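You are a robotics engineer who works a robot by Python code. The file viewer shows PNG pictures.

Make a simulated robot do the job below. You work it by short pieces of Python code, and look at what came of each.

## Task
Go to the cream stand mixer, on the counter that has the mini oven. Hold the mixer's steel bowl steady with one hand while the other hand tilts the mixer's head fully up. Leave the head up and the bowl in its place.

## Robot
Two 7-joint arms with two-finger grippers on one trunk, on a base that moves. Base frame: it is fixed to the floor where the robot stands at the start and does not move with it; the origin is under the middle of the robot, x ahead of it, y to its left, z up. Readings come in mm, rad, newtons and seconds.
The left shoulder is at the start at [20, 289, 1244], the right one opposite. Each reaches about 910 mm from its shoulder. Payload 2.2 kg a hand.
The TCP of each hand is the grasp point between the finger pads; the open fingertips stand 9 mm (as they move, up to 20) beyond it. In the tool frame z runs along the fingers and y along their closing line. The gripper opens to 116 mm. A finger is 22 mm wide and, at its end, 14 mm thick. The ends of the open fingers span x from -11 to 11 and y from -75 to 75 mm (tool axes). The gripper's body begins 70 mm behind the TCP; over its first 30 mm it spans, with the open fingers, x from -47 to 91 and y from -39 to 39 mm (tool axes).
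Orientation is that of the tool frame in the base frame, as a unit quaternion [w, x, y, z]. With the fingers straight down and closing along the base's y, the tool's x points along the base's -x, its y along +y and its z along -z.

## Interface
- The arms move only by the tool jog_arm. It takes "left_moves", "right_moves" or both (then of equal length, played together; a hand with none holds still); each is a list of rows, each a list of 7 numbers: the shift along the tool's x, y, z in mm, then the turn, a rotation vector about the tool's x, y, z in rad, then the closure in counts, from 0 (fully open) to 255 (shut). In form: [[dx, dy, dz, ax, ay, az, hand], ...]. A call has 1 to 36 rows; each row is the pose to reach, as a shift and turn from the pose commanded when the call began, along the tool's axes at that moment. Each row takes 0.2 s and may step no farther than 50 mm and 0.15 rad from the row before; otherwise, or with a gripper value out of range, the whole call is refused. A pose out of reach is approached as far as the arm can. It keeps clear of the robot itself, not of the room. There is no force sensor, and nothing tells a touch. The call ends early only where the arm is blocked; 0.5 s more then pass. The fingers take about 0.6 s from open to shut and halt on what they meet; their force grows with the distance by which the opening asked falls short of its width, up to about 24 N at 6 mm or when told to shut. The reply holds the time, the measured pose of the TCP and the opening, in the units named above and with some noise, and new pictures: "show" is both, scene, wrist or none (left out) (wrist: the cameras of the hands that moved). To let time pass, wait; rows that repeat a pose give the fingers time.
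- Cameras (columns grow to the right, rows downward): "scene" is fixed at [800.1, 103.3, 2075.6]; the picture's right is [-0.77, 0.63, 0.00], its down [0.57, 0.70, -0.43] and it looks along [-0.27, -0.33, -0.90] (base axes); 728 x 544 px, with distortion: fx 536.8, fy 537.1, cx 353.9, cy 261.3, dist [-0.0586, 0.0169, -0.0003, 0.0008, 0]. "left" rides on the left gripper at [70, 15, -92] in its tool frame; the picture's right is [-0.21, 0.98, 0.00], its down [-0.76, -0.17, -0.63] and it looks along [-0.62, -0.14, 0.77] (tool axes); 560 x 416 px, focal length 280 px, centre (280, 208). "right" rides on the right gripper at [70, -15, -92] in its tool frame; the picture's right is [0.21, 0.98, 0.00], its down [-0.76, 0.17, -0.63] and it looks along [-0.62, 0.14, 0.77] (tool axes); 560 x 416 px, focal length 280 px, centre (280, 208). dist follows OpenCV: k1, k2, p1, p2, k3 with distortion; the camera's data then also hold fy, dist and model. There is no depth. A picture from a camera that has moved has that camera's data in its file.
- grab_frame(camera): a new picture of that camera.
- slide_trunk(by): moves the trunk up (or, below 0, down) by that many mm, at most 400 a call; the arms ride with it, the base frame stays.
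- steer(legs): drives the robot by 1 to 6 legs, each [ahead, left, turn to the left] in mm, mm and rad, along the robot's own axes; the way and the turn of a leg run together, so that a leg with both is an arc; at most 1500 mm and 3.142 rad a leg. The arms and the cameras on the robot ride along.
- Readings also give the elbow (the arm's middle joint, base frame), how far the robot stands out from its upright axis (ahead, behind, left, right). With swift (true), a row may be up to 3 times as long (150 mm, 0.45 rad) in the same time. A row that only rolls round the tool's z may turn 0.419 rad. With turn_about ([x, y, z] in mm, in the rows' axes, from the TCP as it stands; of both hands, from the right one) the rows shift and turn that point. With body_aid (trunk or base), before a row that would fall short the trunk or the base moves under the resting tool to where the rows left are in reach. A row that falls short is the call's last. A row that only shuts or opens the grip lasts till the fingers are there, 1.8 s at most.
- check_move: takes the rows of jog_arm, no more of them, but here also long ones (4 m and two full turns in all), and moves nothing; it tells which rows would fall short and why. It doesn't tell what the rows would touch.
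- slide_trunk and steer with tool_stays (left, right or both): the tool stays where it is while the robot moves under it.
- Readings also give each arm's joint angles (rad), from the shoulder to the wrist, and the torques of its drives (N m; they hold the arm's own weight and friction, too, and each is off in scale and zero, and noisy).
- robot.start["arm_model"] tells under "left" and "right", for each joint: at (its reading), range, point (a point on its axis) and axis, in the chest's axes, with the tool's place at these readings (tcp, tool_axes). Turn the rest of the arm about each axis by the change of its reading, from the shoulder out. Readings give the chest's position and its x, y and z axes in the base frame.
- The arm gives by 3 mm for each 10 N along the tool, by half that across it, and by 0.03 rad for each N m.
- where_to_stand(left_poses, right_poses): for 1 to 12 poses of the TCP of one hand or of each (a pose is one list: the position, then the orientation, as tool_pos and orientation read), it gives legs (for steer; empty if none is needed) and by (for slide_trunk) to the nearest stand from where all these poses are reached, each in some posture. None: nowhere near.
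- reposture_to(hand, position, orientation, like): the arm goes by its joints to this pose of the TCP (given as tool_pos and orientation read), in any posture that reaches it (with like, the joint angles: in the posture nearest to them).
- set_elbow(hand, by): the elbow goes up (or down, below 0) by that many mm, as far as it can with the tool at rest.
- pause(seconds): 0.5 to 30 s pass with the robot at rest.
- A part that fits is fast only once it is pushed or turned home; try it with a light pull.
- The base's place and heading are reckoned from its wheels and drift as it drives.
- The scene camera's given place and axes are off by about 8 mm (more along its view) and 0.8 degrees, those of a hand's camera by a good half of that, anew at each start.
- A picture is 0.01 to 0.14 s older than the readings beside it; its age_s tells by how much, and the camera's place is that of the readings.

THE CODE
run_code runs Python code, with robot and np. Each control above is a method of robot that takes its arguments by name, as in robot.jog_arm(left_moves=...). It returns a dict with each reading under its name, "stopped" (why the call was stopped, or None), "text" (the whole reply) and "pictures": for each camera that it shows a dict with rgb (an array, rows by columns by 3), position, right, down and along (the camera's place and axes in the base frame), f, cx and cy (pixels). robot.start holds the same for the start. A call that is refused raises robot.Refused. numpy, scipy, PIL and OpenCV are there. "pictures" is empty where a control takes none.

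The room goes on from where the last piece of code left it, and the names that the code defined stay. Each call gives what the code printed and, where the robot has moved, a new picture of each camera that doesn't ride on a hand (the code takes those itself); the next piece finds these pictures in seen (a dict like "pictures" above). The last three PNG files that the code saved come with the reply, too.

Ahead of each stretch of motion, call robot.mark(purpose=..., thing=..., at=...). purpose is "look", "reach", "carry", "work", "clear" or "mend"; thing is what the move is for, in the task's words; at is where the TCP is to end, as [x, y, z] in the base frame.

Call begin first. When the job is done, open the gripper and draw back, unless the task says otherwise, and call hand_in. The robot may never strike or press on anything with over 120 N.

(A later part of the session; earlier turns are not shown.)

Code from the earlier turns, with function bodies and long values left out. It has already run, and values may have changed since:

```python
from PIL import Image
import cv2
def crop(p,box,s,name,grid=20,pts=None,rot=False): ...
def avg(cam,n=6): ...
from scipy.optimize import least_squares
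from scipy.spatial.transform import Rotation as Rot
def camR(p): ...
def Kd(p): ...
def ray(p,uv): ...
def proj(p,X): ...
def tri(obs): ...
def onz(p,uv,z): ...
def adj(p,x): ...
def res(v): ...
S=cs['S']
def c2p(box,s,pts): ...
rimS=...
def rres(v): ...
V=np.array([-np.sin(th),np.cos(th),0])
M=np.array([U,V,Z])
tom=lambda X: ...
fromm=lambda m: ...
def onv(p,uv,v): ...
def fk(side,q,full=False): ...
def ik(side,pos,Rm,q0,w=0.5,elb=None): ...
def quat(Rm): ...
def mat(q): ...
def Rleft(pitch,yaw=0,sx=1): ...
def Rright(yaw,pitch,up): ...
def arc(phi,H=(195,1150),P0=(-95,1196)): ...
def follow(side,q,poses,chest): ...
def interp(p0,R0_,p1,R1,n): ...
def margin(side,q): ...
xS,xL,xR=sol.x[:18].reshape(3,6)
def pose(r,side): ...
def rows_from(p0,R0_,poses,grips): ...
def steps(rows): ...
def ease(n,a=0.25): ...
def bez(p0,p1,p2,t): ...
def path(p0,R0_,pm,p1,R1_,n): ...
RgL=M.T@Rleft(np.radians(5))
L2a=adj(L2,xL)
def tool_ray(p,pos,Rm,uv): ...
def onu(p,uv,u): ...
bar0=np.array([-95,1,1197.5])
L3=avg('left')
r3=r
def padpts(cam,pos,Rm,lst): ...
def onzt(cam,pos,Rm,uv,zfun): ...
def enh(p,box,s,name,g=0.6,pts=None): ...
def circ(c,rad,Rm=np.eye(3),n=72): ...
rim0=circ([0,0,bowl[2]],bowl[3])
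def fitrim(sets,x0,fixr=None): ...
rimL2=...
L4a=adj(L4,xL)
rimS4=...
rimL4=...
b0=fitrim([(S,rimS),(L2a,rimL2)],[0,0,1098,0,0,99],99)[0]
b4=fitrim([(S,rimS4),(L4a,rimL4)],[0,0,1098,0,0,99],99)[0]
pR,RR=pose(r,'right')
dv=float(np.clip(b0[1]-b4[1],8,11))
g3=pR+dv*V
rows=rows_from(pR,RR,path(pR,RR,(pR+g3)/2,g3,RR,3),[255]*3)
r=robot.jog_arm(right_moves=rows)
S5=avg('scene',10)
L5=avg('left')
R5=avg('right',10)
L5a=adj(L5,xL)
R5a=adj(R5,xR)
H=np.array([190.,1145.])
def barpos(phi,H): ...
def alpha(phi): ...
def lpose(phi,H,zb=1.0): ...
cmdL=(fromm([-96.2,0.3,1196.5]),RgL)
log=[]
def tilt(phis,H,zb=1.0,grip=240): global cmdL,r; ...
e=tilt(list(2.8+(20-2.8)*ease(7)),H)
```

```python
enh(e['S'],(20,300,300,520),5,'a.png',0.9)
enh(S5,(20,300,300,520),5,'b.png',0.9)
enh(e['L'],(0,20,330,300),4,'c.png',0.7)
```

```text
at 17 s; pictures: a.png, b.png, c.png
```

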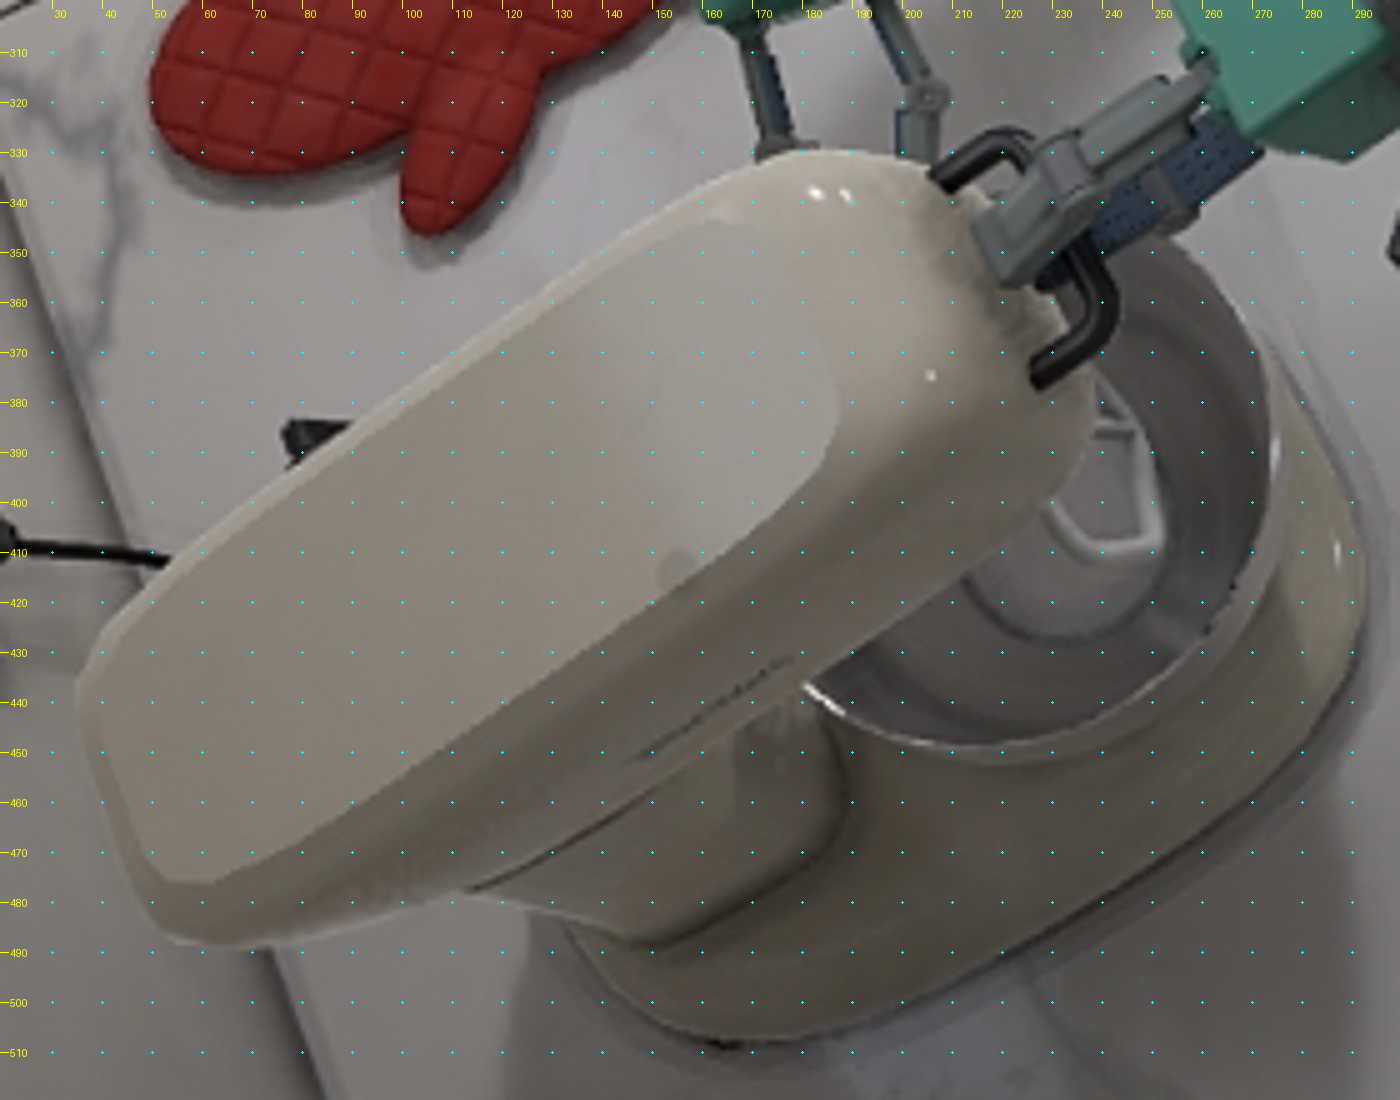

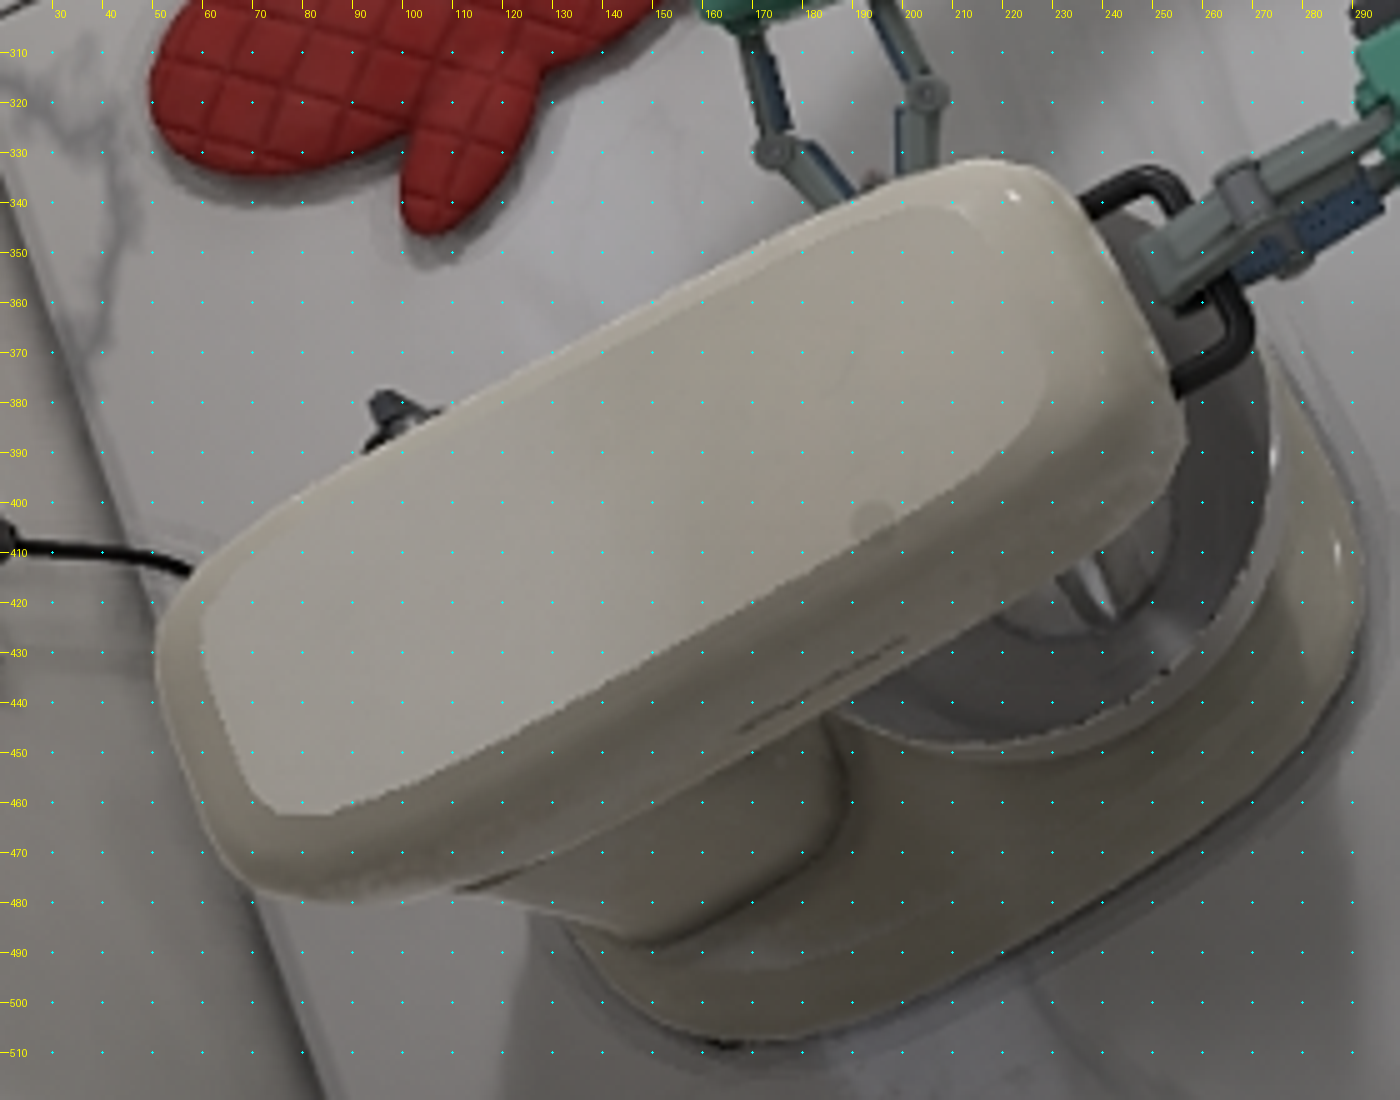

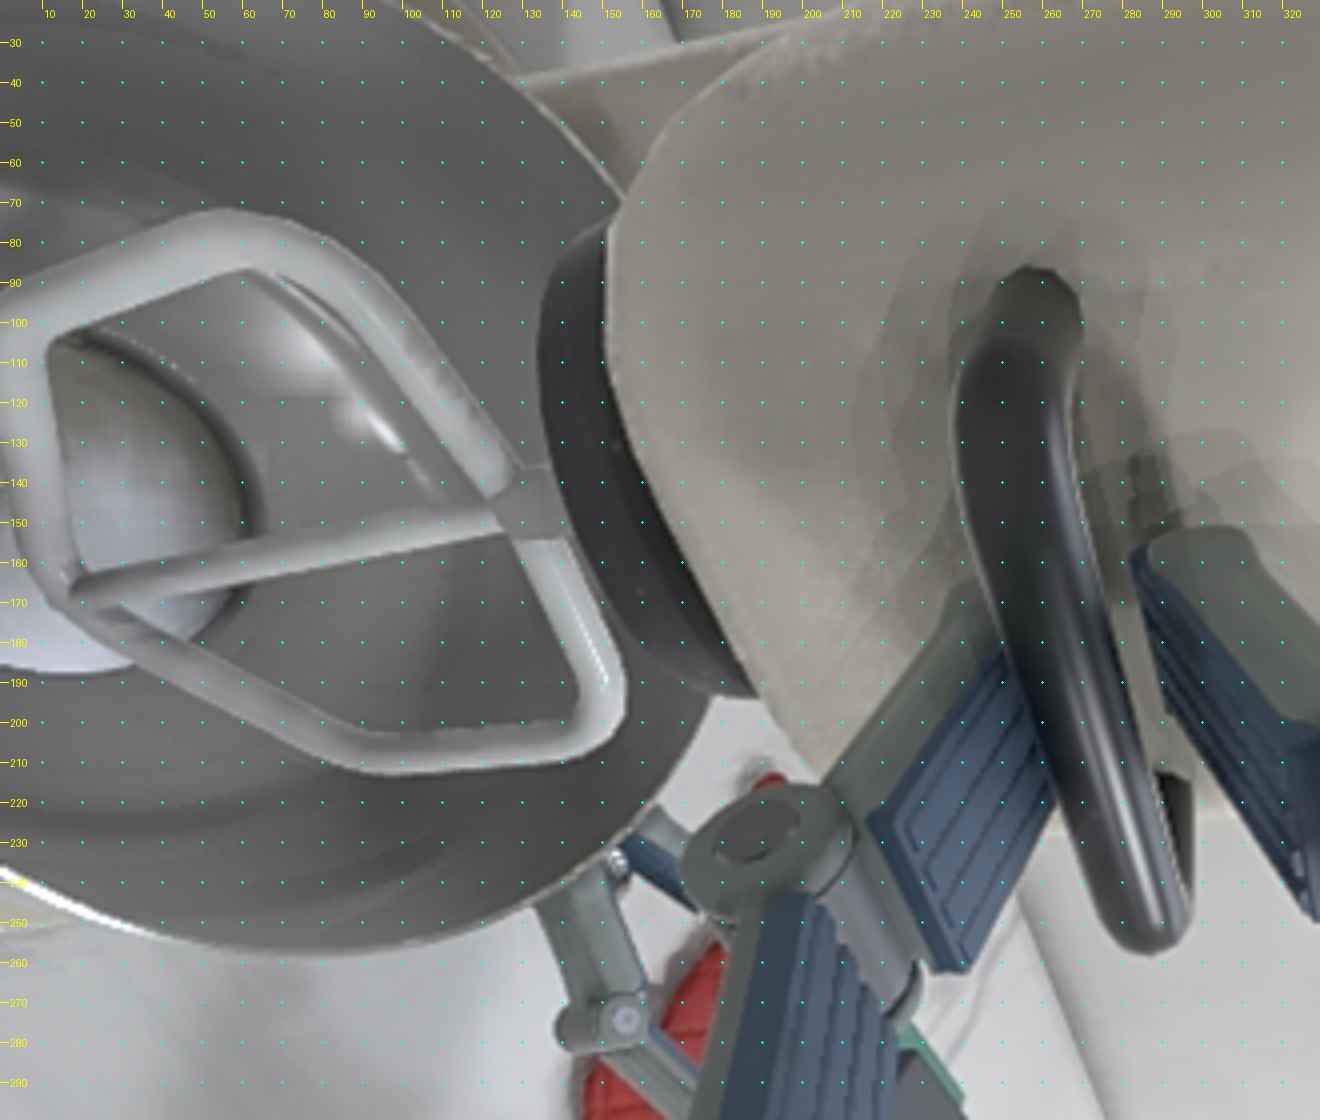

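```python
def onzm(p,uv,z): return tom(onz(p,uv,z))
feat={'rear':(onzm(S,(74.5,462),1250),(53,475.5)),
 'spot':(onzm(S,(194,404),1253),(155.3,413.5)),
 'cA':(onzm(S,(250,335),1197.5),(221.5,327)),
 'cB':(onzm(S,(268,366),1197.5),(240.7,363)),
 'logoR':(onv(S,(167.3,446),60),(147,451.5)),
 'logoF':(onv(S,(200.5,427.3),60),(178,431.3))}
def rot2(X,Hh,phi):
    a=arc(np.radians(phi),Hh,(X[0],X[2]));a[1]=X[1];return a
Le=adj(e['L'],xL);Re=adj(e['R'],xR)
hubL=tom(tri([(L5a,(141,141)),(L2a,(172,113))])[0]);print('hub',hubL)
def f(v):
    out=[]
    for k,(X,uv) in feat.items(): out+=list(proj(S,fromm(rot2(X,v[:2],v[2])))[0]-uv)
    # dial edge seen by the right camera
    X=onv(R5a,(91.5,283),-60);out+=list(0.4*(proj(Re,fromm(rot2(X,v[:2],v[2])))[0]-(66,291)))
    p,Rm=pose(e['r'],'left');b=tom(p+Rm@[0,-3.6,-0.5]);out+=list((rot2(bar0,v[:2],v[2])-b)[[0,2]]/1.5)
    return out
s=least_squares(f,[190,1145,20],loss='soft_l1');print(s.x,s.fun.round(1));print(np.sqrt(np.diag(np.linalg.inv(s.jac.T@s.jac))))
for ph in (30,40,50,60):
    b=rot2(bar0,s.x[:2],ph);print(ph,b,np.linalg.norm(b[[0,2]]-H)-np.linalg.norm(bar0[[0,2]]-H))
```

```text
hub [ -23.714    8.439 1097.352]
[ 216.11  1132.679   17.67 ] [-0.3 -0.3  0.2  0.2 -0.6  0.9 -0.7 -0.8  2.  -1.   1.1 -1.  -2.3  4.8  1.  -0.6]
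[8.339 3.81  0.552]
30 [ -20.909    1.    1344.371] 0.4309076650949919
40 [  19.452    1.    1382.312] 2.4442215259066984
50 [  65.788    1.    1412.669] 5.290381292300367
60 [ 116.691    1.    1434.519] 8.86056270409506
at 17 s; pictures: none, as the robot has not moved
```

```python
H=np.array([212.,1135.])
def alpha(phi): return float(np.interp(phi,[18,33,42,50,56,62],[21,32,35,35,33,28]))
def lpose(phi,H,zb=0.0):
    Rm=M.T@Rleft(np.radians(alpha(phi)));return fromm(barpos(phi,H))-Rm@np.array([0,-3.6,zb]),Rm
print(tom(lpose(18,H)[0]),tom(cmdL[0]))
P=[lpose(a,H) for a in range(20,66,2)]
print(robot.check_move(left_moves=rows_from(cmdL[0],cmdL[1],P,[240]*len(P)))['text'])
e=tilt(list(18+(31-18)*ease(6)),H,0.0)
```

```text
[ -59.371    0.5   1292.67 ] [ -60.79     0.5   1292.168]
left hand would fall short: row 22, 23 (row 22: the arm is stretched; short by 7.0 mm and 0.017 rad; the last pose is in reach with the trunk moved by 50.0 mm; with body_aid the robot looks for a place from which the rows are in reach)
steps (np.float64(15.256771825325885), 0.035654583290741414)
stopped None err tool [ 0.3 -0.1  0.2] rot [-0.003 -0.004 -0.002] tcp [ -17.     0.8 1349.6]
left_grip_width 7.3
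right_grip_width 9.5
left_joint angles [2.613, -0.024, 0.684, 1.501, -1.489, -0.682, -0.08]
left_joint torques [25.54, 9.21, 0.4, -13.83, -1.6, -0.37, 0.37]
right_joint torques [18.75, -1.03, 9.38, 0.91, 0.8, 0.12, -0.03]
right_tool_pos [816.2, -312.0, 1085.6]
chest position [166.3, -135.2, 1242.6]
at 18 s; pictures: scene, b.png, c.png
```

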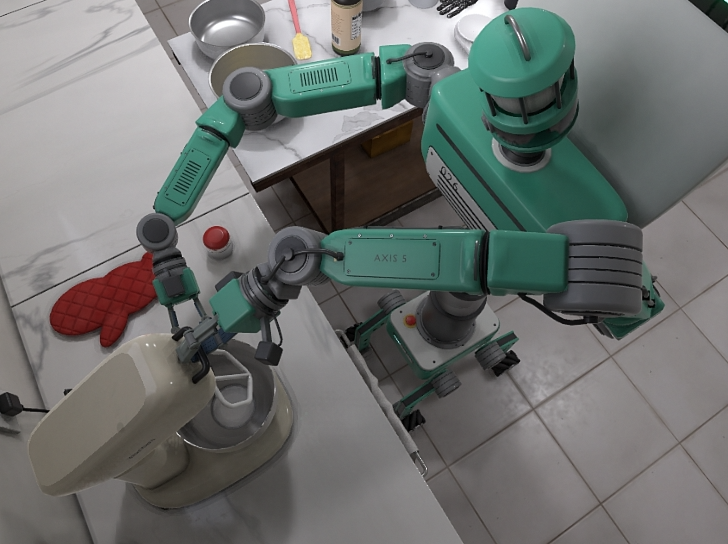

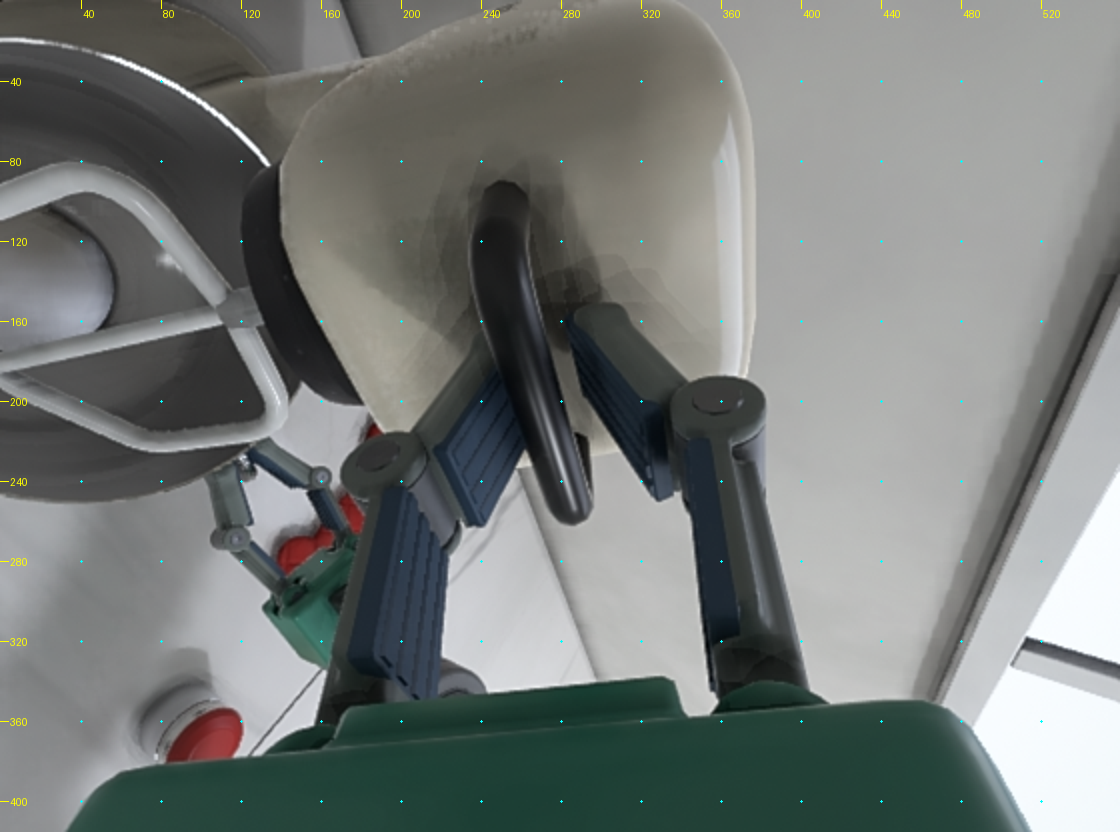

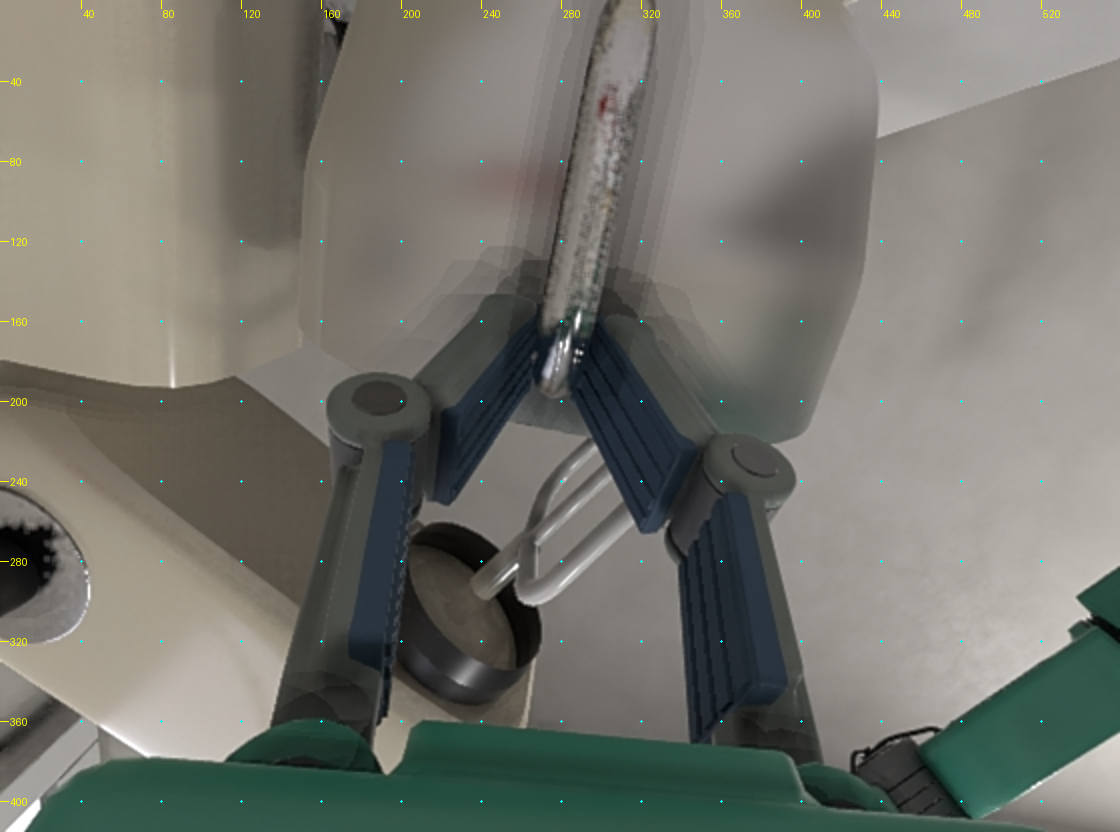

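```python
def colshift(Rimg):
    a=cv2.cvtColor(R5['rgb'],cv2.COLOR_RGB2GRAY).astype(np.float32);b=cv2.cvtColor(Rimg['rgb'],cv2.COLOR_RGB2GRAY).astype(np.float32)
    # column's top edge (rows) against the head's dark underside
    def edge(im):
        pr=im[183:203,60:80].mean(1);g=-np.diff(pr);g=np.clip(g,0,None)**2;return (g*np.arange(len(g))).sum()/g.sum()
    return edge(b)-edge(a)
print([round(float(colshift(x['R'])),2) for x in log])
H=np.array([208.,1136.]);phi=31.3
print(tom(lpose(phi,H)[0]),tom(cmdL[0]))
while phi<45:
    e=tilt([phi+1.5,phi+3],H,0.0);phi+=3
    p,Rm=pose(r,'left');err=Rm.T@(p-cmdL[0]);cs_=colshift(e['R'])
    print('phi',phi,'col',round(float(cs_),2));print()
    if r['stopped'] or r['left_grip_width']>8.2 or r['left_grip_width']<6.4 or err[1]<-2.5 or abs(cs_)>1.2: break
```

```text
[0.37, 0.33, 0.31]
[ -17.11     0.5   1349.057] [ -17.132    0.5   1349.79 ]
steps (np.float64(8.102240357637225), 0.023038346126325077)
stopped None err tool [0.2 0.3 0.5] rot [-0.003 -0.004 -0.002] tcp [  -5.1    0.7 1360.6]
left_grip_width 7.3
right_grip_width 9.5
left_joint angles [2.574, -0.009, 0.719, 1.414, -1.405, -0.724, -0.216]
left_joint torques [24.55, 8.87, 1.12, -14.06, -1.57, 0.05, 0.35]
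right_joint torques [19.11, -0.33, 9.36, 1.37, 0.74, -0.01, -0.03]
right_tool_pos [816.2, -312.0, 1085.6]
chest position [166.2, -135.2, 1242.6]
phi 34.3 col 0.28

steps (np.float64(8.102142263729407), 0.008726646259971707)
stopped None err tool [ 0.2  0.4 -0.2] rot [ 0.009 -0.005 -0.001] tcp [   6.3    0.7 1372. ]
left_grip_width 7.0
right_grip_width 9.5
left_joint angles [2.534, -0.003, 0.752, 1.316, -1.332, -0.773, -0.34]
left_joint torques [25.49, 8.11, 2.16, -13.16, -1.44, 0.48, 0.33]
right_joint torques [18.42, -0.18, 9.82, 1.36, 0.73, 0.26, -0.06]
right_tool_pos [816.1, -312.0, 1085.6]
chest position [166.4, -135.0, 1242.6]
phi 37.3 col 0.32

steps (np.float64(8.10319606386077), 0.00872664625997172)
stopped None err tool [ 0.2 -1.1  0.3] rot [ 0.004 -0.004 -0.   ] tcp [  18.3    0.7 1380.8]
left_grip_width 7.0
right_grip_width 9.5
left_joint angles [2.499, -0.009, 0.775, 1.229, -1.29, -0.81, -0.428]
left_joint torques [25.75, 7.48, 1.96, -13.24, -1.55, 0.78, 0.3]
right_joint torques [19.02, -0.02, 9.19, 1.18, 0.68, 0.15, -0.01]
right_tool_pos [815.8, -312.4, 1085.0]
chest position [166.3, -135.0, 1242.6]
phi 40.3 col 0.34

steps (np.float64(8.103718839056262), 0.00872664625997158)
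stopped None err tool [ 0.5 -1.4  0.1] rot [-0.003 -0.    -0.003] tcp [  31.     1.  1390.3]
left_grip_width 7.0
right_grip_width 9.5
left_joint angles [2.463, -0.021, 0.791, 1.133, -1.257, -0.841, -0.503]
left_joint torques [27.4, 7.74, 1.63, -12.43, -1.56, 0.82, 0.36]
right_joint torques [18.97, -0.06, 9.86, 1.16, 0.59, 0.11, 0.08]
right_tool_pos [815.7, -312.4, 1085.0]
chest position [166.3, -135.0, 1242.6]
phi 43.3 col 0.31

steps (np.float64(8.094039032554766), 0.0)
stopped None err tool [ 1.   0.9 -0.5] rot [-0.001 -0.002 -0.002] tcp [  45.3    1.5 1401.5]
left_grip_width 6.6
right_grip_width 9.5
left_joint angles [2.426, -0.038, 0.806, 1.035, -1.23, -0.867, -0.576]
left_joint torques [26.86, 6.42, 2.2, -11.28, -1.25, 0.99, 0.35]
right_joint torques [18.68, -0.16, 9.54, 0.92, 0.73, 0.26, -0.01]
right_tool_pos [815.7, -312.4, 1085.0]
chest position [166.6, -135.0, 1242.6]
phi 46.3 col 0.38
at 22 s; pictures: scene, b.png, c.png
```

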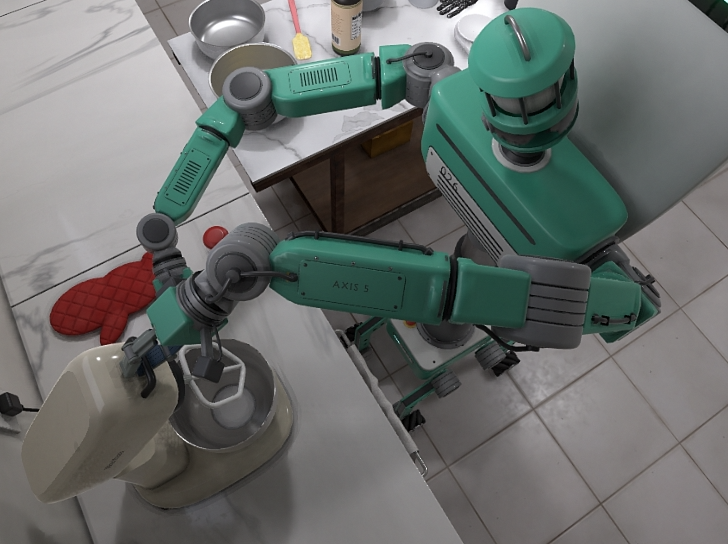

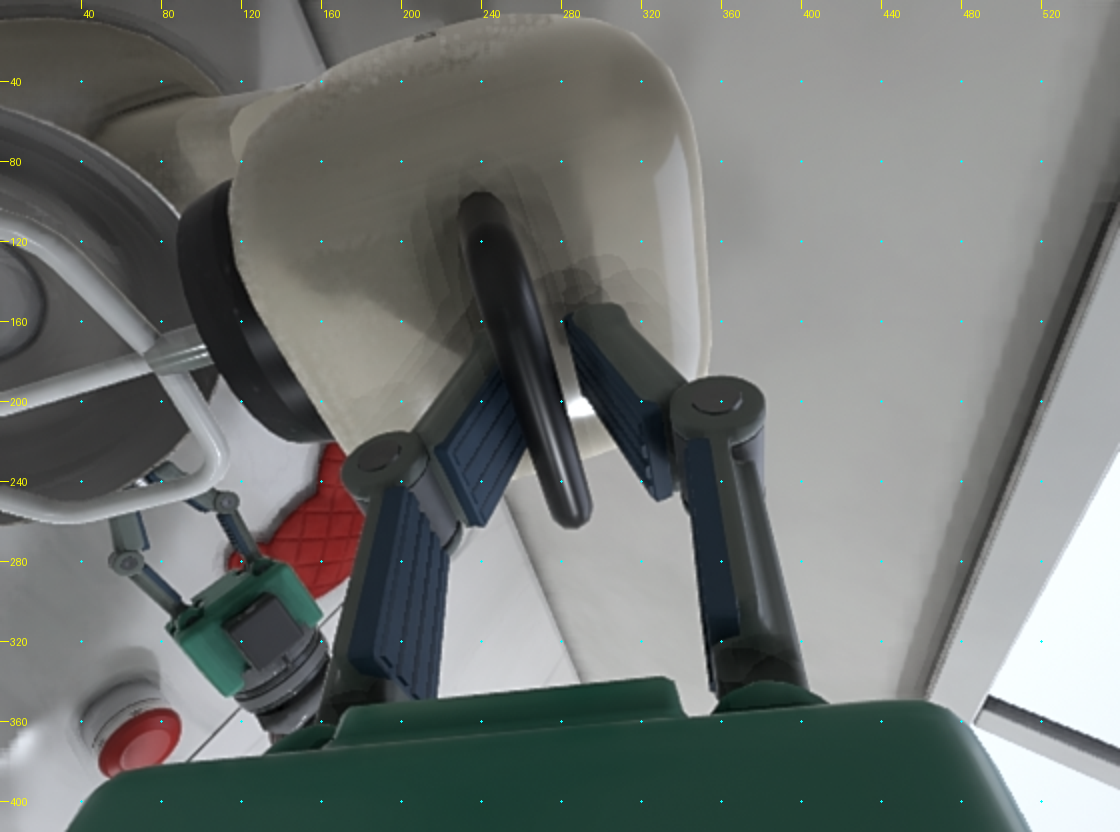

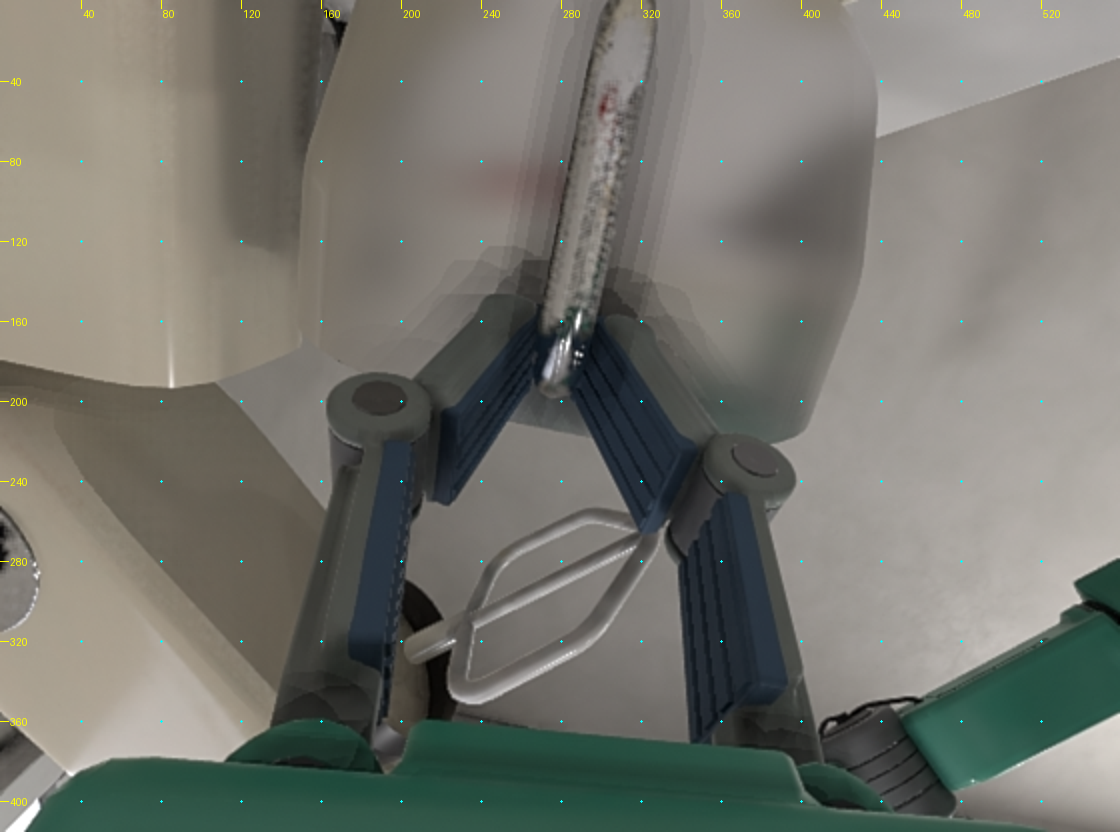

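```python
while phi<57:
    e=tilt([phi+1.5,phi+3],H,0.5);phi+=3
    p,Rm=pose(r,'left');err=Rm.T@(p-cmdL[0]);cs_=colshift(e['R'])
    print('phi',phi,'col',round(float(cs_),2));print()
    if r['stopped'] or r['left_grip_width']>7.5 or err[1]<-2.5 or abs(cs_)>1.2: break
```

```text
steps (np.float64(8.09403903255478), 0.0)
stopped None err tool [0.2 0.  1.2] rot [ 0.     0.    -0.004] tcp [  59.7    0.7 1408.4]
left_grip_width 6.6
right_grip_width 9.5
left_joint angles [2.382, -0.061, 0.822, 0.923, -1.203, -0.895, -0.653]
left_joint torques [27.37, 6.1, 2.11, -11.46, -1.14, 1.24, 0.36]
right_joint torques [18.79, -0.96, 9.67, 1.08, 0.71, 0.13, 0.01]
right_tool_pos [815.7, -312.4, 1085.0]
chest position [166.5, -134.7, 1242.6]
phi 49.3 col 0.36

steps (np.float64(8.084454158493223), 0.008726646259971608)
stopped None err tool [ 0.7 -6.7 -0.9] rot [0.011 0.002 0.005] tcp [  68.4    1.2 1411.6]
left_grip_width 9.2
right_grip_width 9.5
left_joint angles [2.339, -0.091, 0.831, 0.822, -1.185, -0.918, -0.721]
left_joint torques [35.16, 9.93, 2.0, -18.46, -3.11, 4.03, 0.52]
right_joint torques [17.45, -0.9, 8.37, 0.74, 0.36, -0.26, -0.01]
right_tool_pos [815.9, -311.8, 1088.3]
chest position [165.6, -134.7, 1242.1]
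phi 52.3 col -2.4
at 24 s; pictures: scene, b.png, c.png
```

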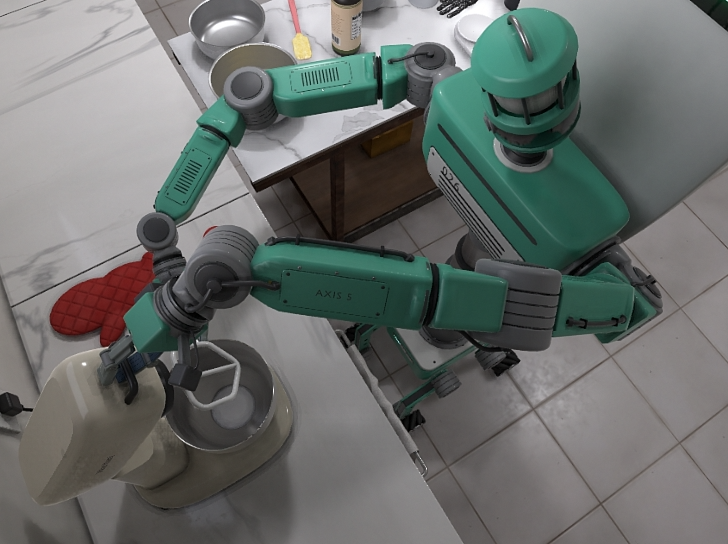

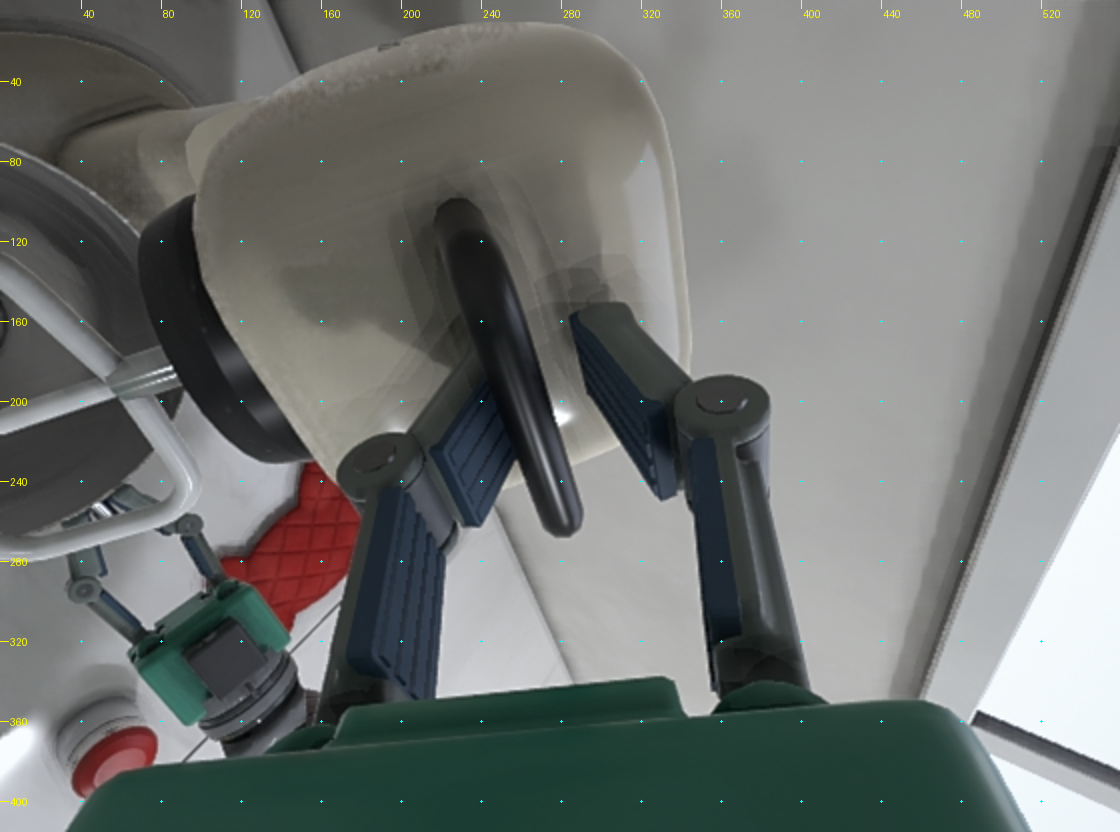

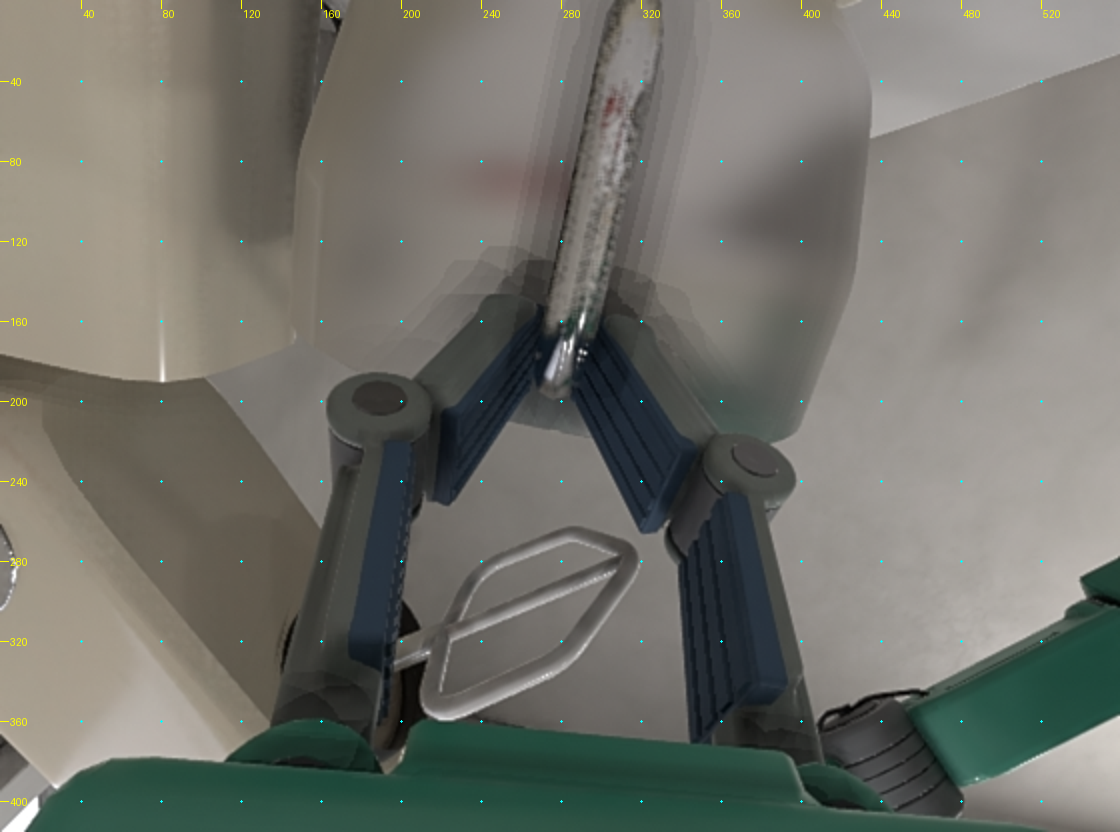

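```python
eA,eB=log[-2],log[-1]
def side_by_side(pa,pb,box,s,name,g=0.8,vertical=False):
    enh(pa,box,s,'t1.bmp',g);enh(pb,box,s,'t2.bmp',g)
    a,b=Image.open('t1.bmp'),Image.open('t2.bmp')
    im=Image.new('RGB',(a.width,2*a.height+8) if vertical else (2*a.width+8,a.height));im.paste(a,(0,0));im.paste(b,(0,a.height+8) if vertical else (a.width+8,0));im.save(name)
side_by_side(eA['R'],eB['R'],(0,160,340,400),3,'a.png',vertical=True)
def diffimg(pa,pb,box,s,name):
    a=cv2.cvtColor(pa['rgb'],cv2.COLOR_RGB2GRAY).astype(float);b=cv2.cvtColor(pb['rgb'],cv2.COLOR_RGB2GRAY).astype(float)
    b*=a.mean()/b.mean()
    q=dict(pa);q['rgb']=np.clip(np.dstack([a,b,b])*1.3,0,255).astype(np.uint8);crop(q,box,s,name,20)
diffimg(eA['S'],eB['S'],(0,310,310,530),4,'b.png')
diffimg(eA['R'],eB['R'],(0,0,560,416),2,'c.png')
```

```text
at 24 s; pictures: a.png, b.png, c.png
```

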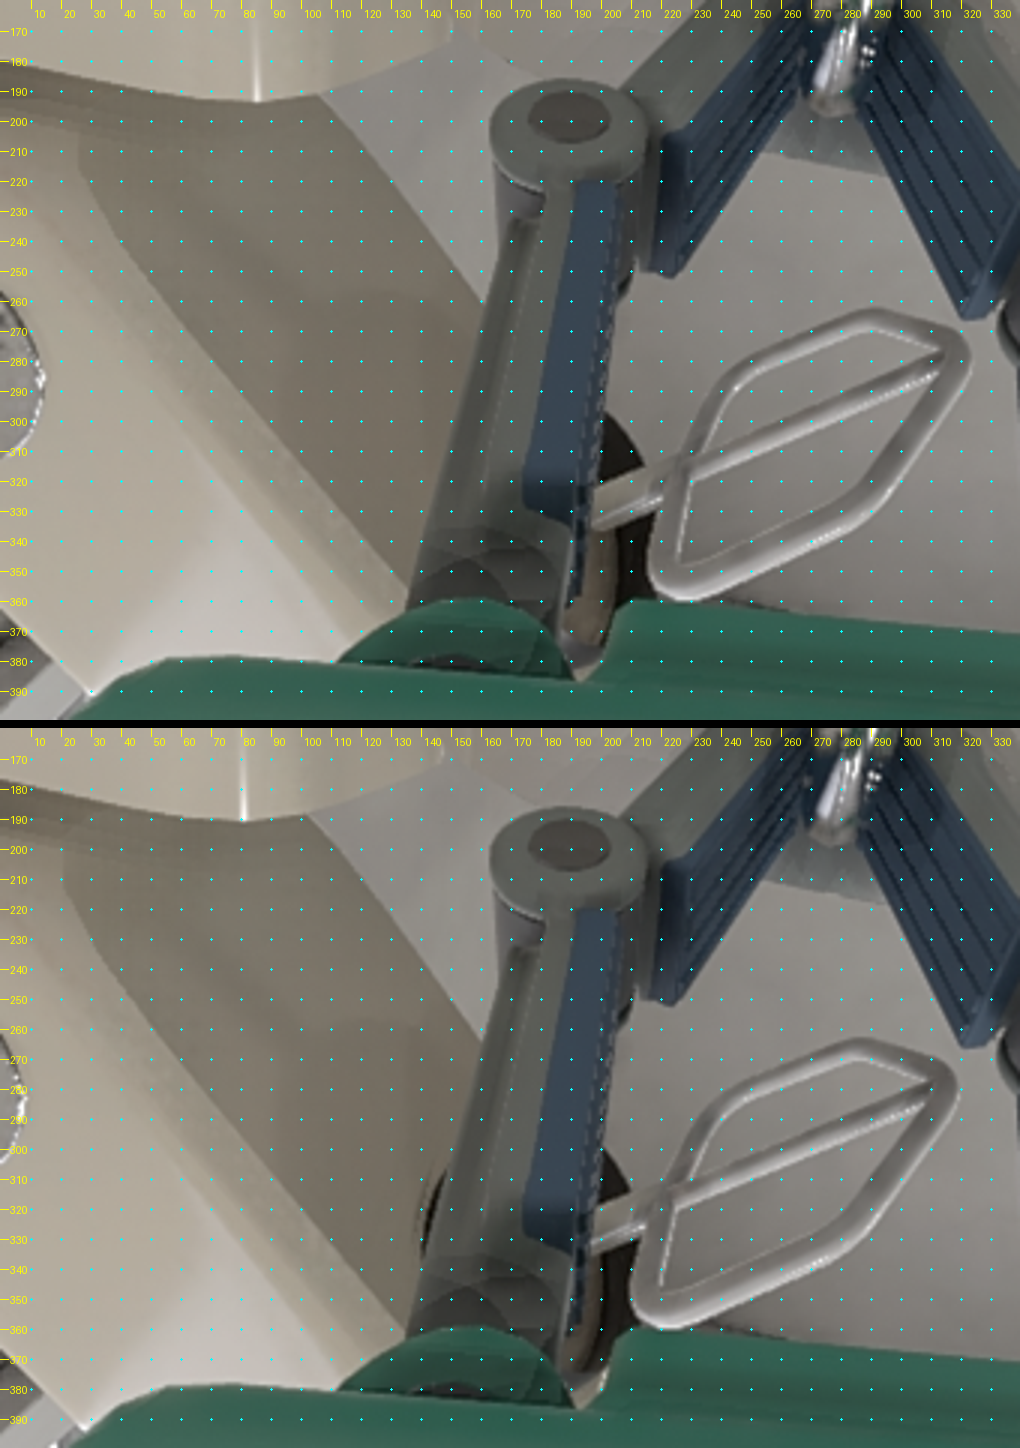

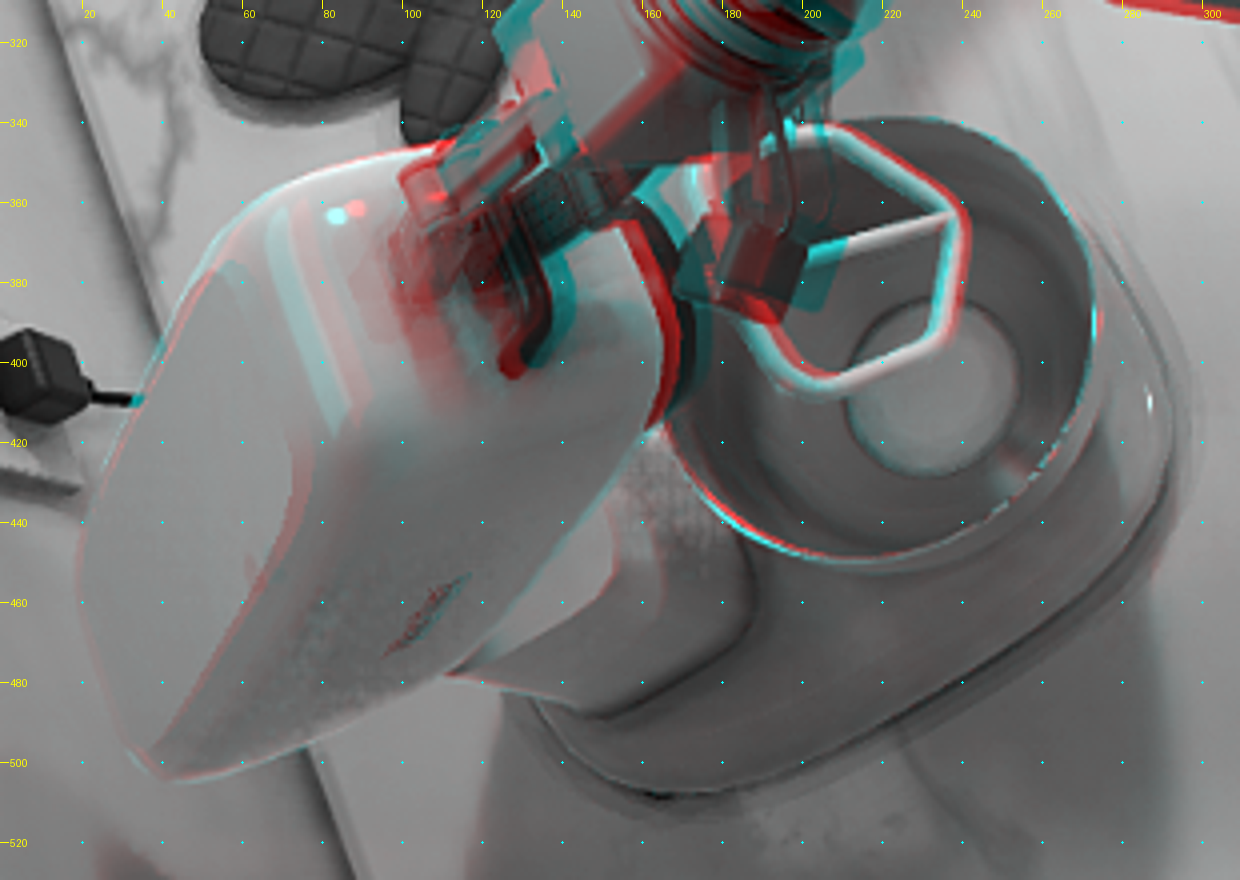

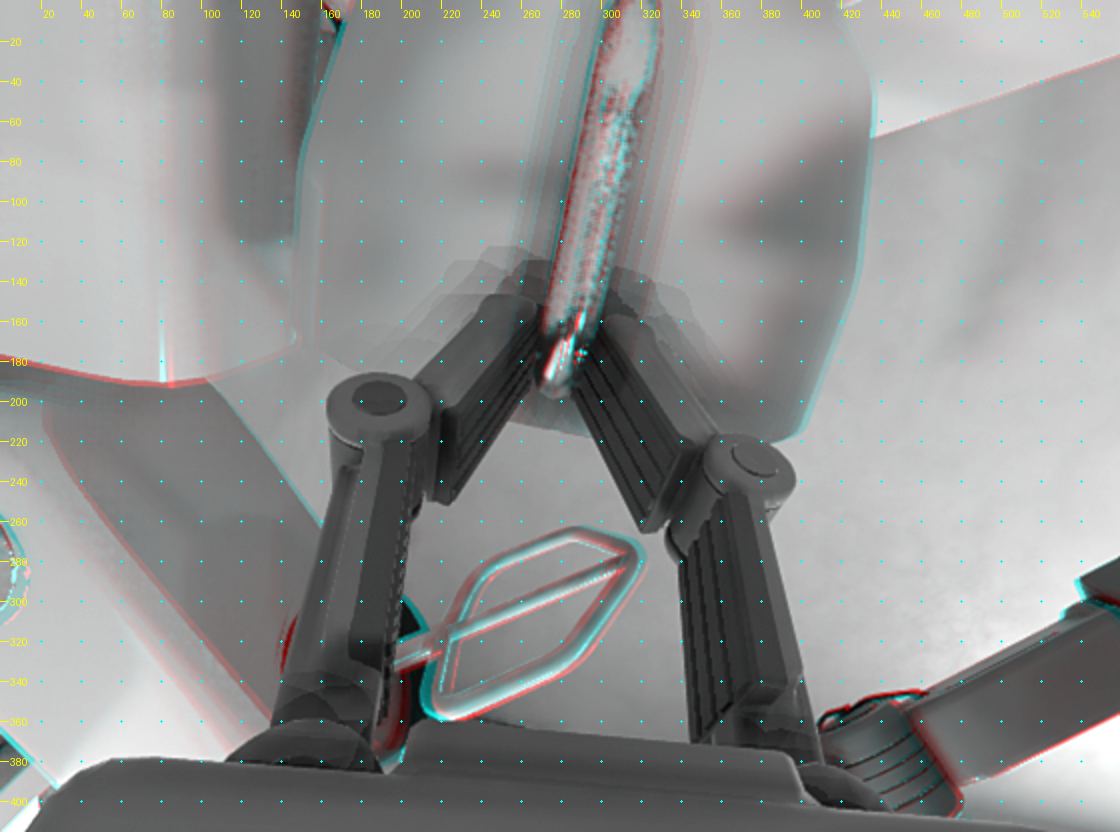

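```python
def bar_in_tool(ee):
    # centre line of the bar between the pads: dark run on picture rows, met with the known bar geometry
    p,Rm=pose(ee['r'],'left');cam=ee['L'];g=cv2.cvtColor(cam['rgb'],cv2.COLOR_RGB2GRAY)
    return p,Rm,cam
p,Rm,cam=bar_in_tool(eB)
# far corner of the handle (v=-33) seen at about (282,261); at the start it was seen at (293,248) with the bar at z=+1,y=0
def corner(ee,uv):
    p,Rm=pose(ee['r'],'left');o,d=tool_ray(ee['L'],p,Rm,uv);return o+d*(-33-o[0])/d[0]
c0=corner(dict(r=r3,L=L3),(293,248));cB=corner(eB,(282,261));print(c0,cB)
bt=np.array([0,0.3,1.0])+(cB-c0)*[0,1,1];bnow=tom(p+Rm@bt);print('bar in tool',bt,'bar',bnow)
ang=lambda b:np.degrees(np.arctan2(b[2]-H[1],H[0]-b[0])-np.arctan2(bar0[2]-H[1],H[0]-bar0[0]))
print('angle',ang(bnow))
Rt=cmdL[1];tgt=fromm([bnow[0],0.5,bnow[2]])-Rt@np.array([0,0.3,-3.5])
print('move in tool',Rt.T@(tgt-cmdL[0]))
P=path(cmdL[0],Rt,(cmdL[0]+tgt)/2,tgt,Rt,3)
rows=rows_from(cmdL[0],cmdL[1],P,[240]*3)
robot.mark(purpose='clear',thing="mixer's head",at=tgt.round().tolist())
r=robot.jog_arm(left_moves=rows);cmdL=P[-1]
print(r['text'])
e=dict(phi=None,r=r,S=avg('scene',8),L=avg('left',6),R=avg('right',6));log.append(e)
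crop(e['L'],(140,60,420,320),4,'a.png',20);diffimg(eB['S'],e['S'],(0,310,310,530),4,'b.png');diffimg(eA['R'],e['R'],(0,0,560,416),2,'c.png')
```

```text
[-33.     -0.832   1.578] [-33.     -7.334  -5.089]
bar in tool [ 0.    -6.202 -5.667] bar [  60.198    1.232 1409.749]
angle 50.16107433038813
move in tool [ -0.   -13.16  -3.21]
time: 24.9
left_tool_pos: [897.9, -196.3, 1408.9]
left_orientation: [0.353, 0.669, 0.578, 0.305]
left_grip_width: 6.2
left_joint angles: [2.375, -0.072, 0.812, 0.908, -1.203, -0.887, -0.656]
left_joint torques: [27.3, 6.34, 1.85, -11.01, -1.02, 1.39, 0.45]
left_elbow: [482.9, 63.3, 1492.5]
right_tool_pos: [815.6, -311.0, 1086.3]
right_orientation: [0.457, -0.494, 0.654, 0.347]
right_grip_width: 9.5
right_joint angles: [1.489, 0.503, 1.47, 1.108, -0.333, -0.826, -1.463]
right_joint torques: [19.58, 0.43, 10.44, 0.62, 0.93, 0.71, 0.07]
right_elbow: [449.0, -617.5, 1214.9]
left joints allow a turn about the tool's z of: [2.269, -3.84]
trunk travel left (down, up): [-387.0, 103.0]
robot x, y, heading: [158.5, -130.8, -0.148]
stands out: [762.0, 307.0, 352.0, 512.0]
chest position: [167.9, -134.6, 1243.1]
chest axes: [[0.9893, -0.1461, -0.0042], [0.1461, 0.9893, 0.0012], [0.004, -0.0018, 1.0]]
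at 25 s; pictures: scene, a.png, b.png, c.png
```

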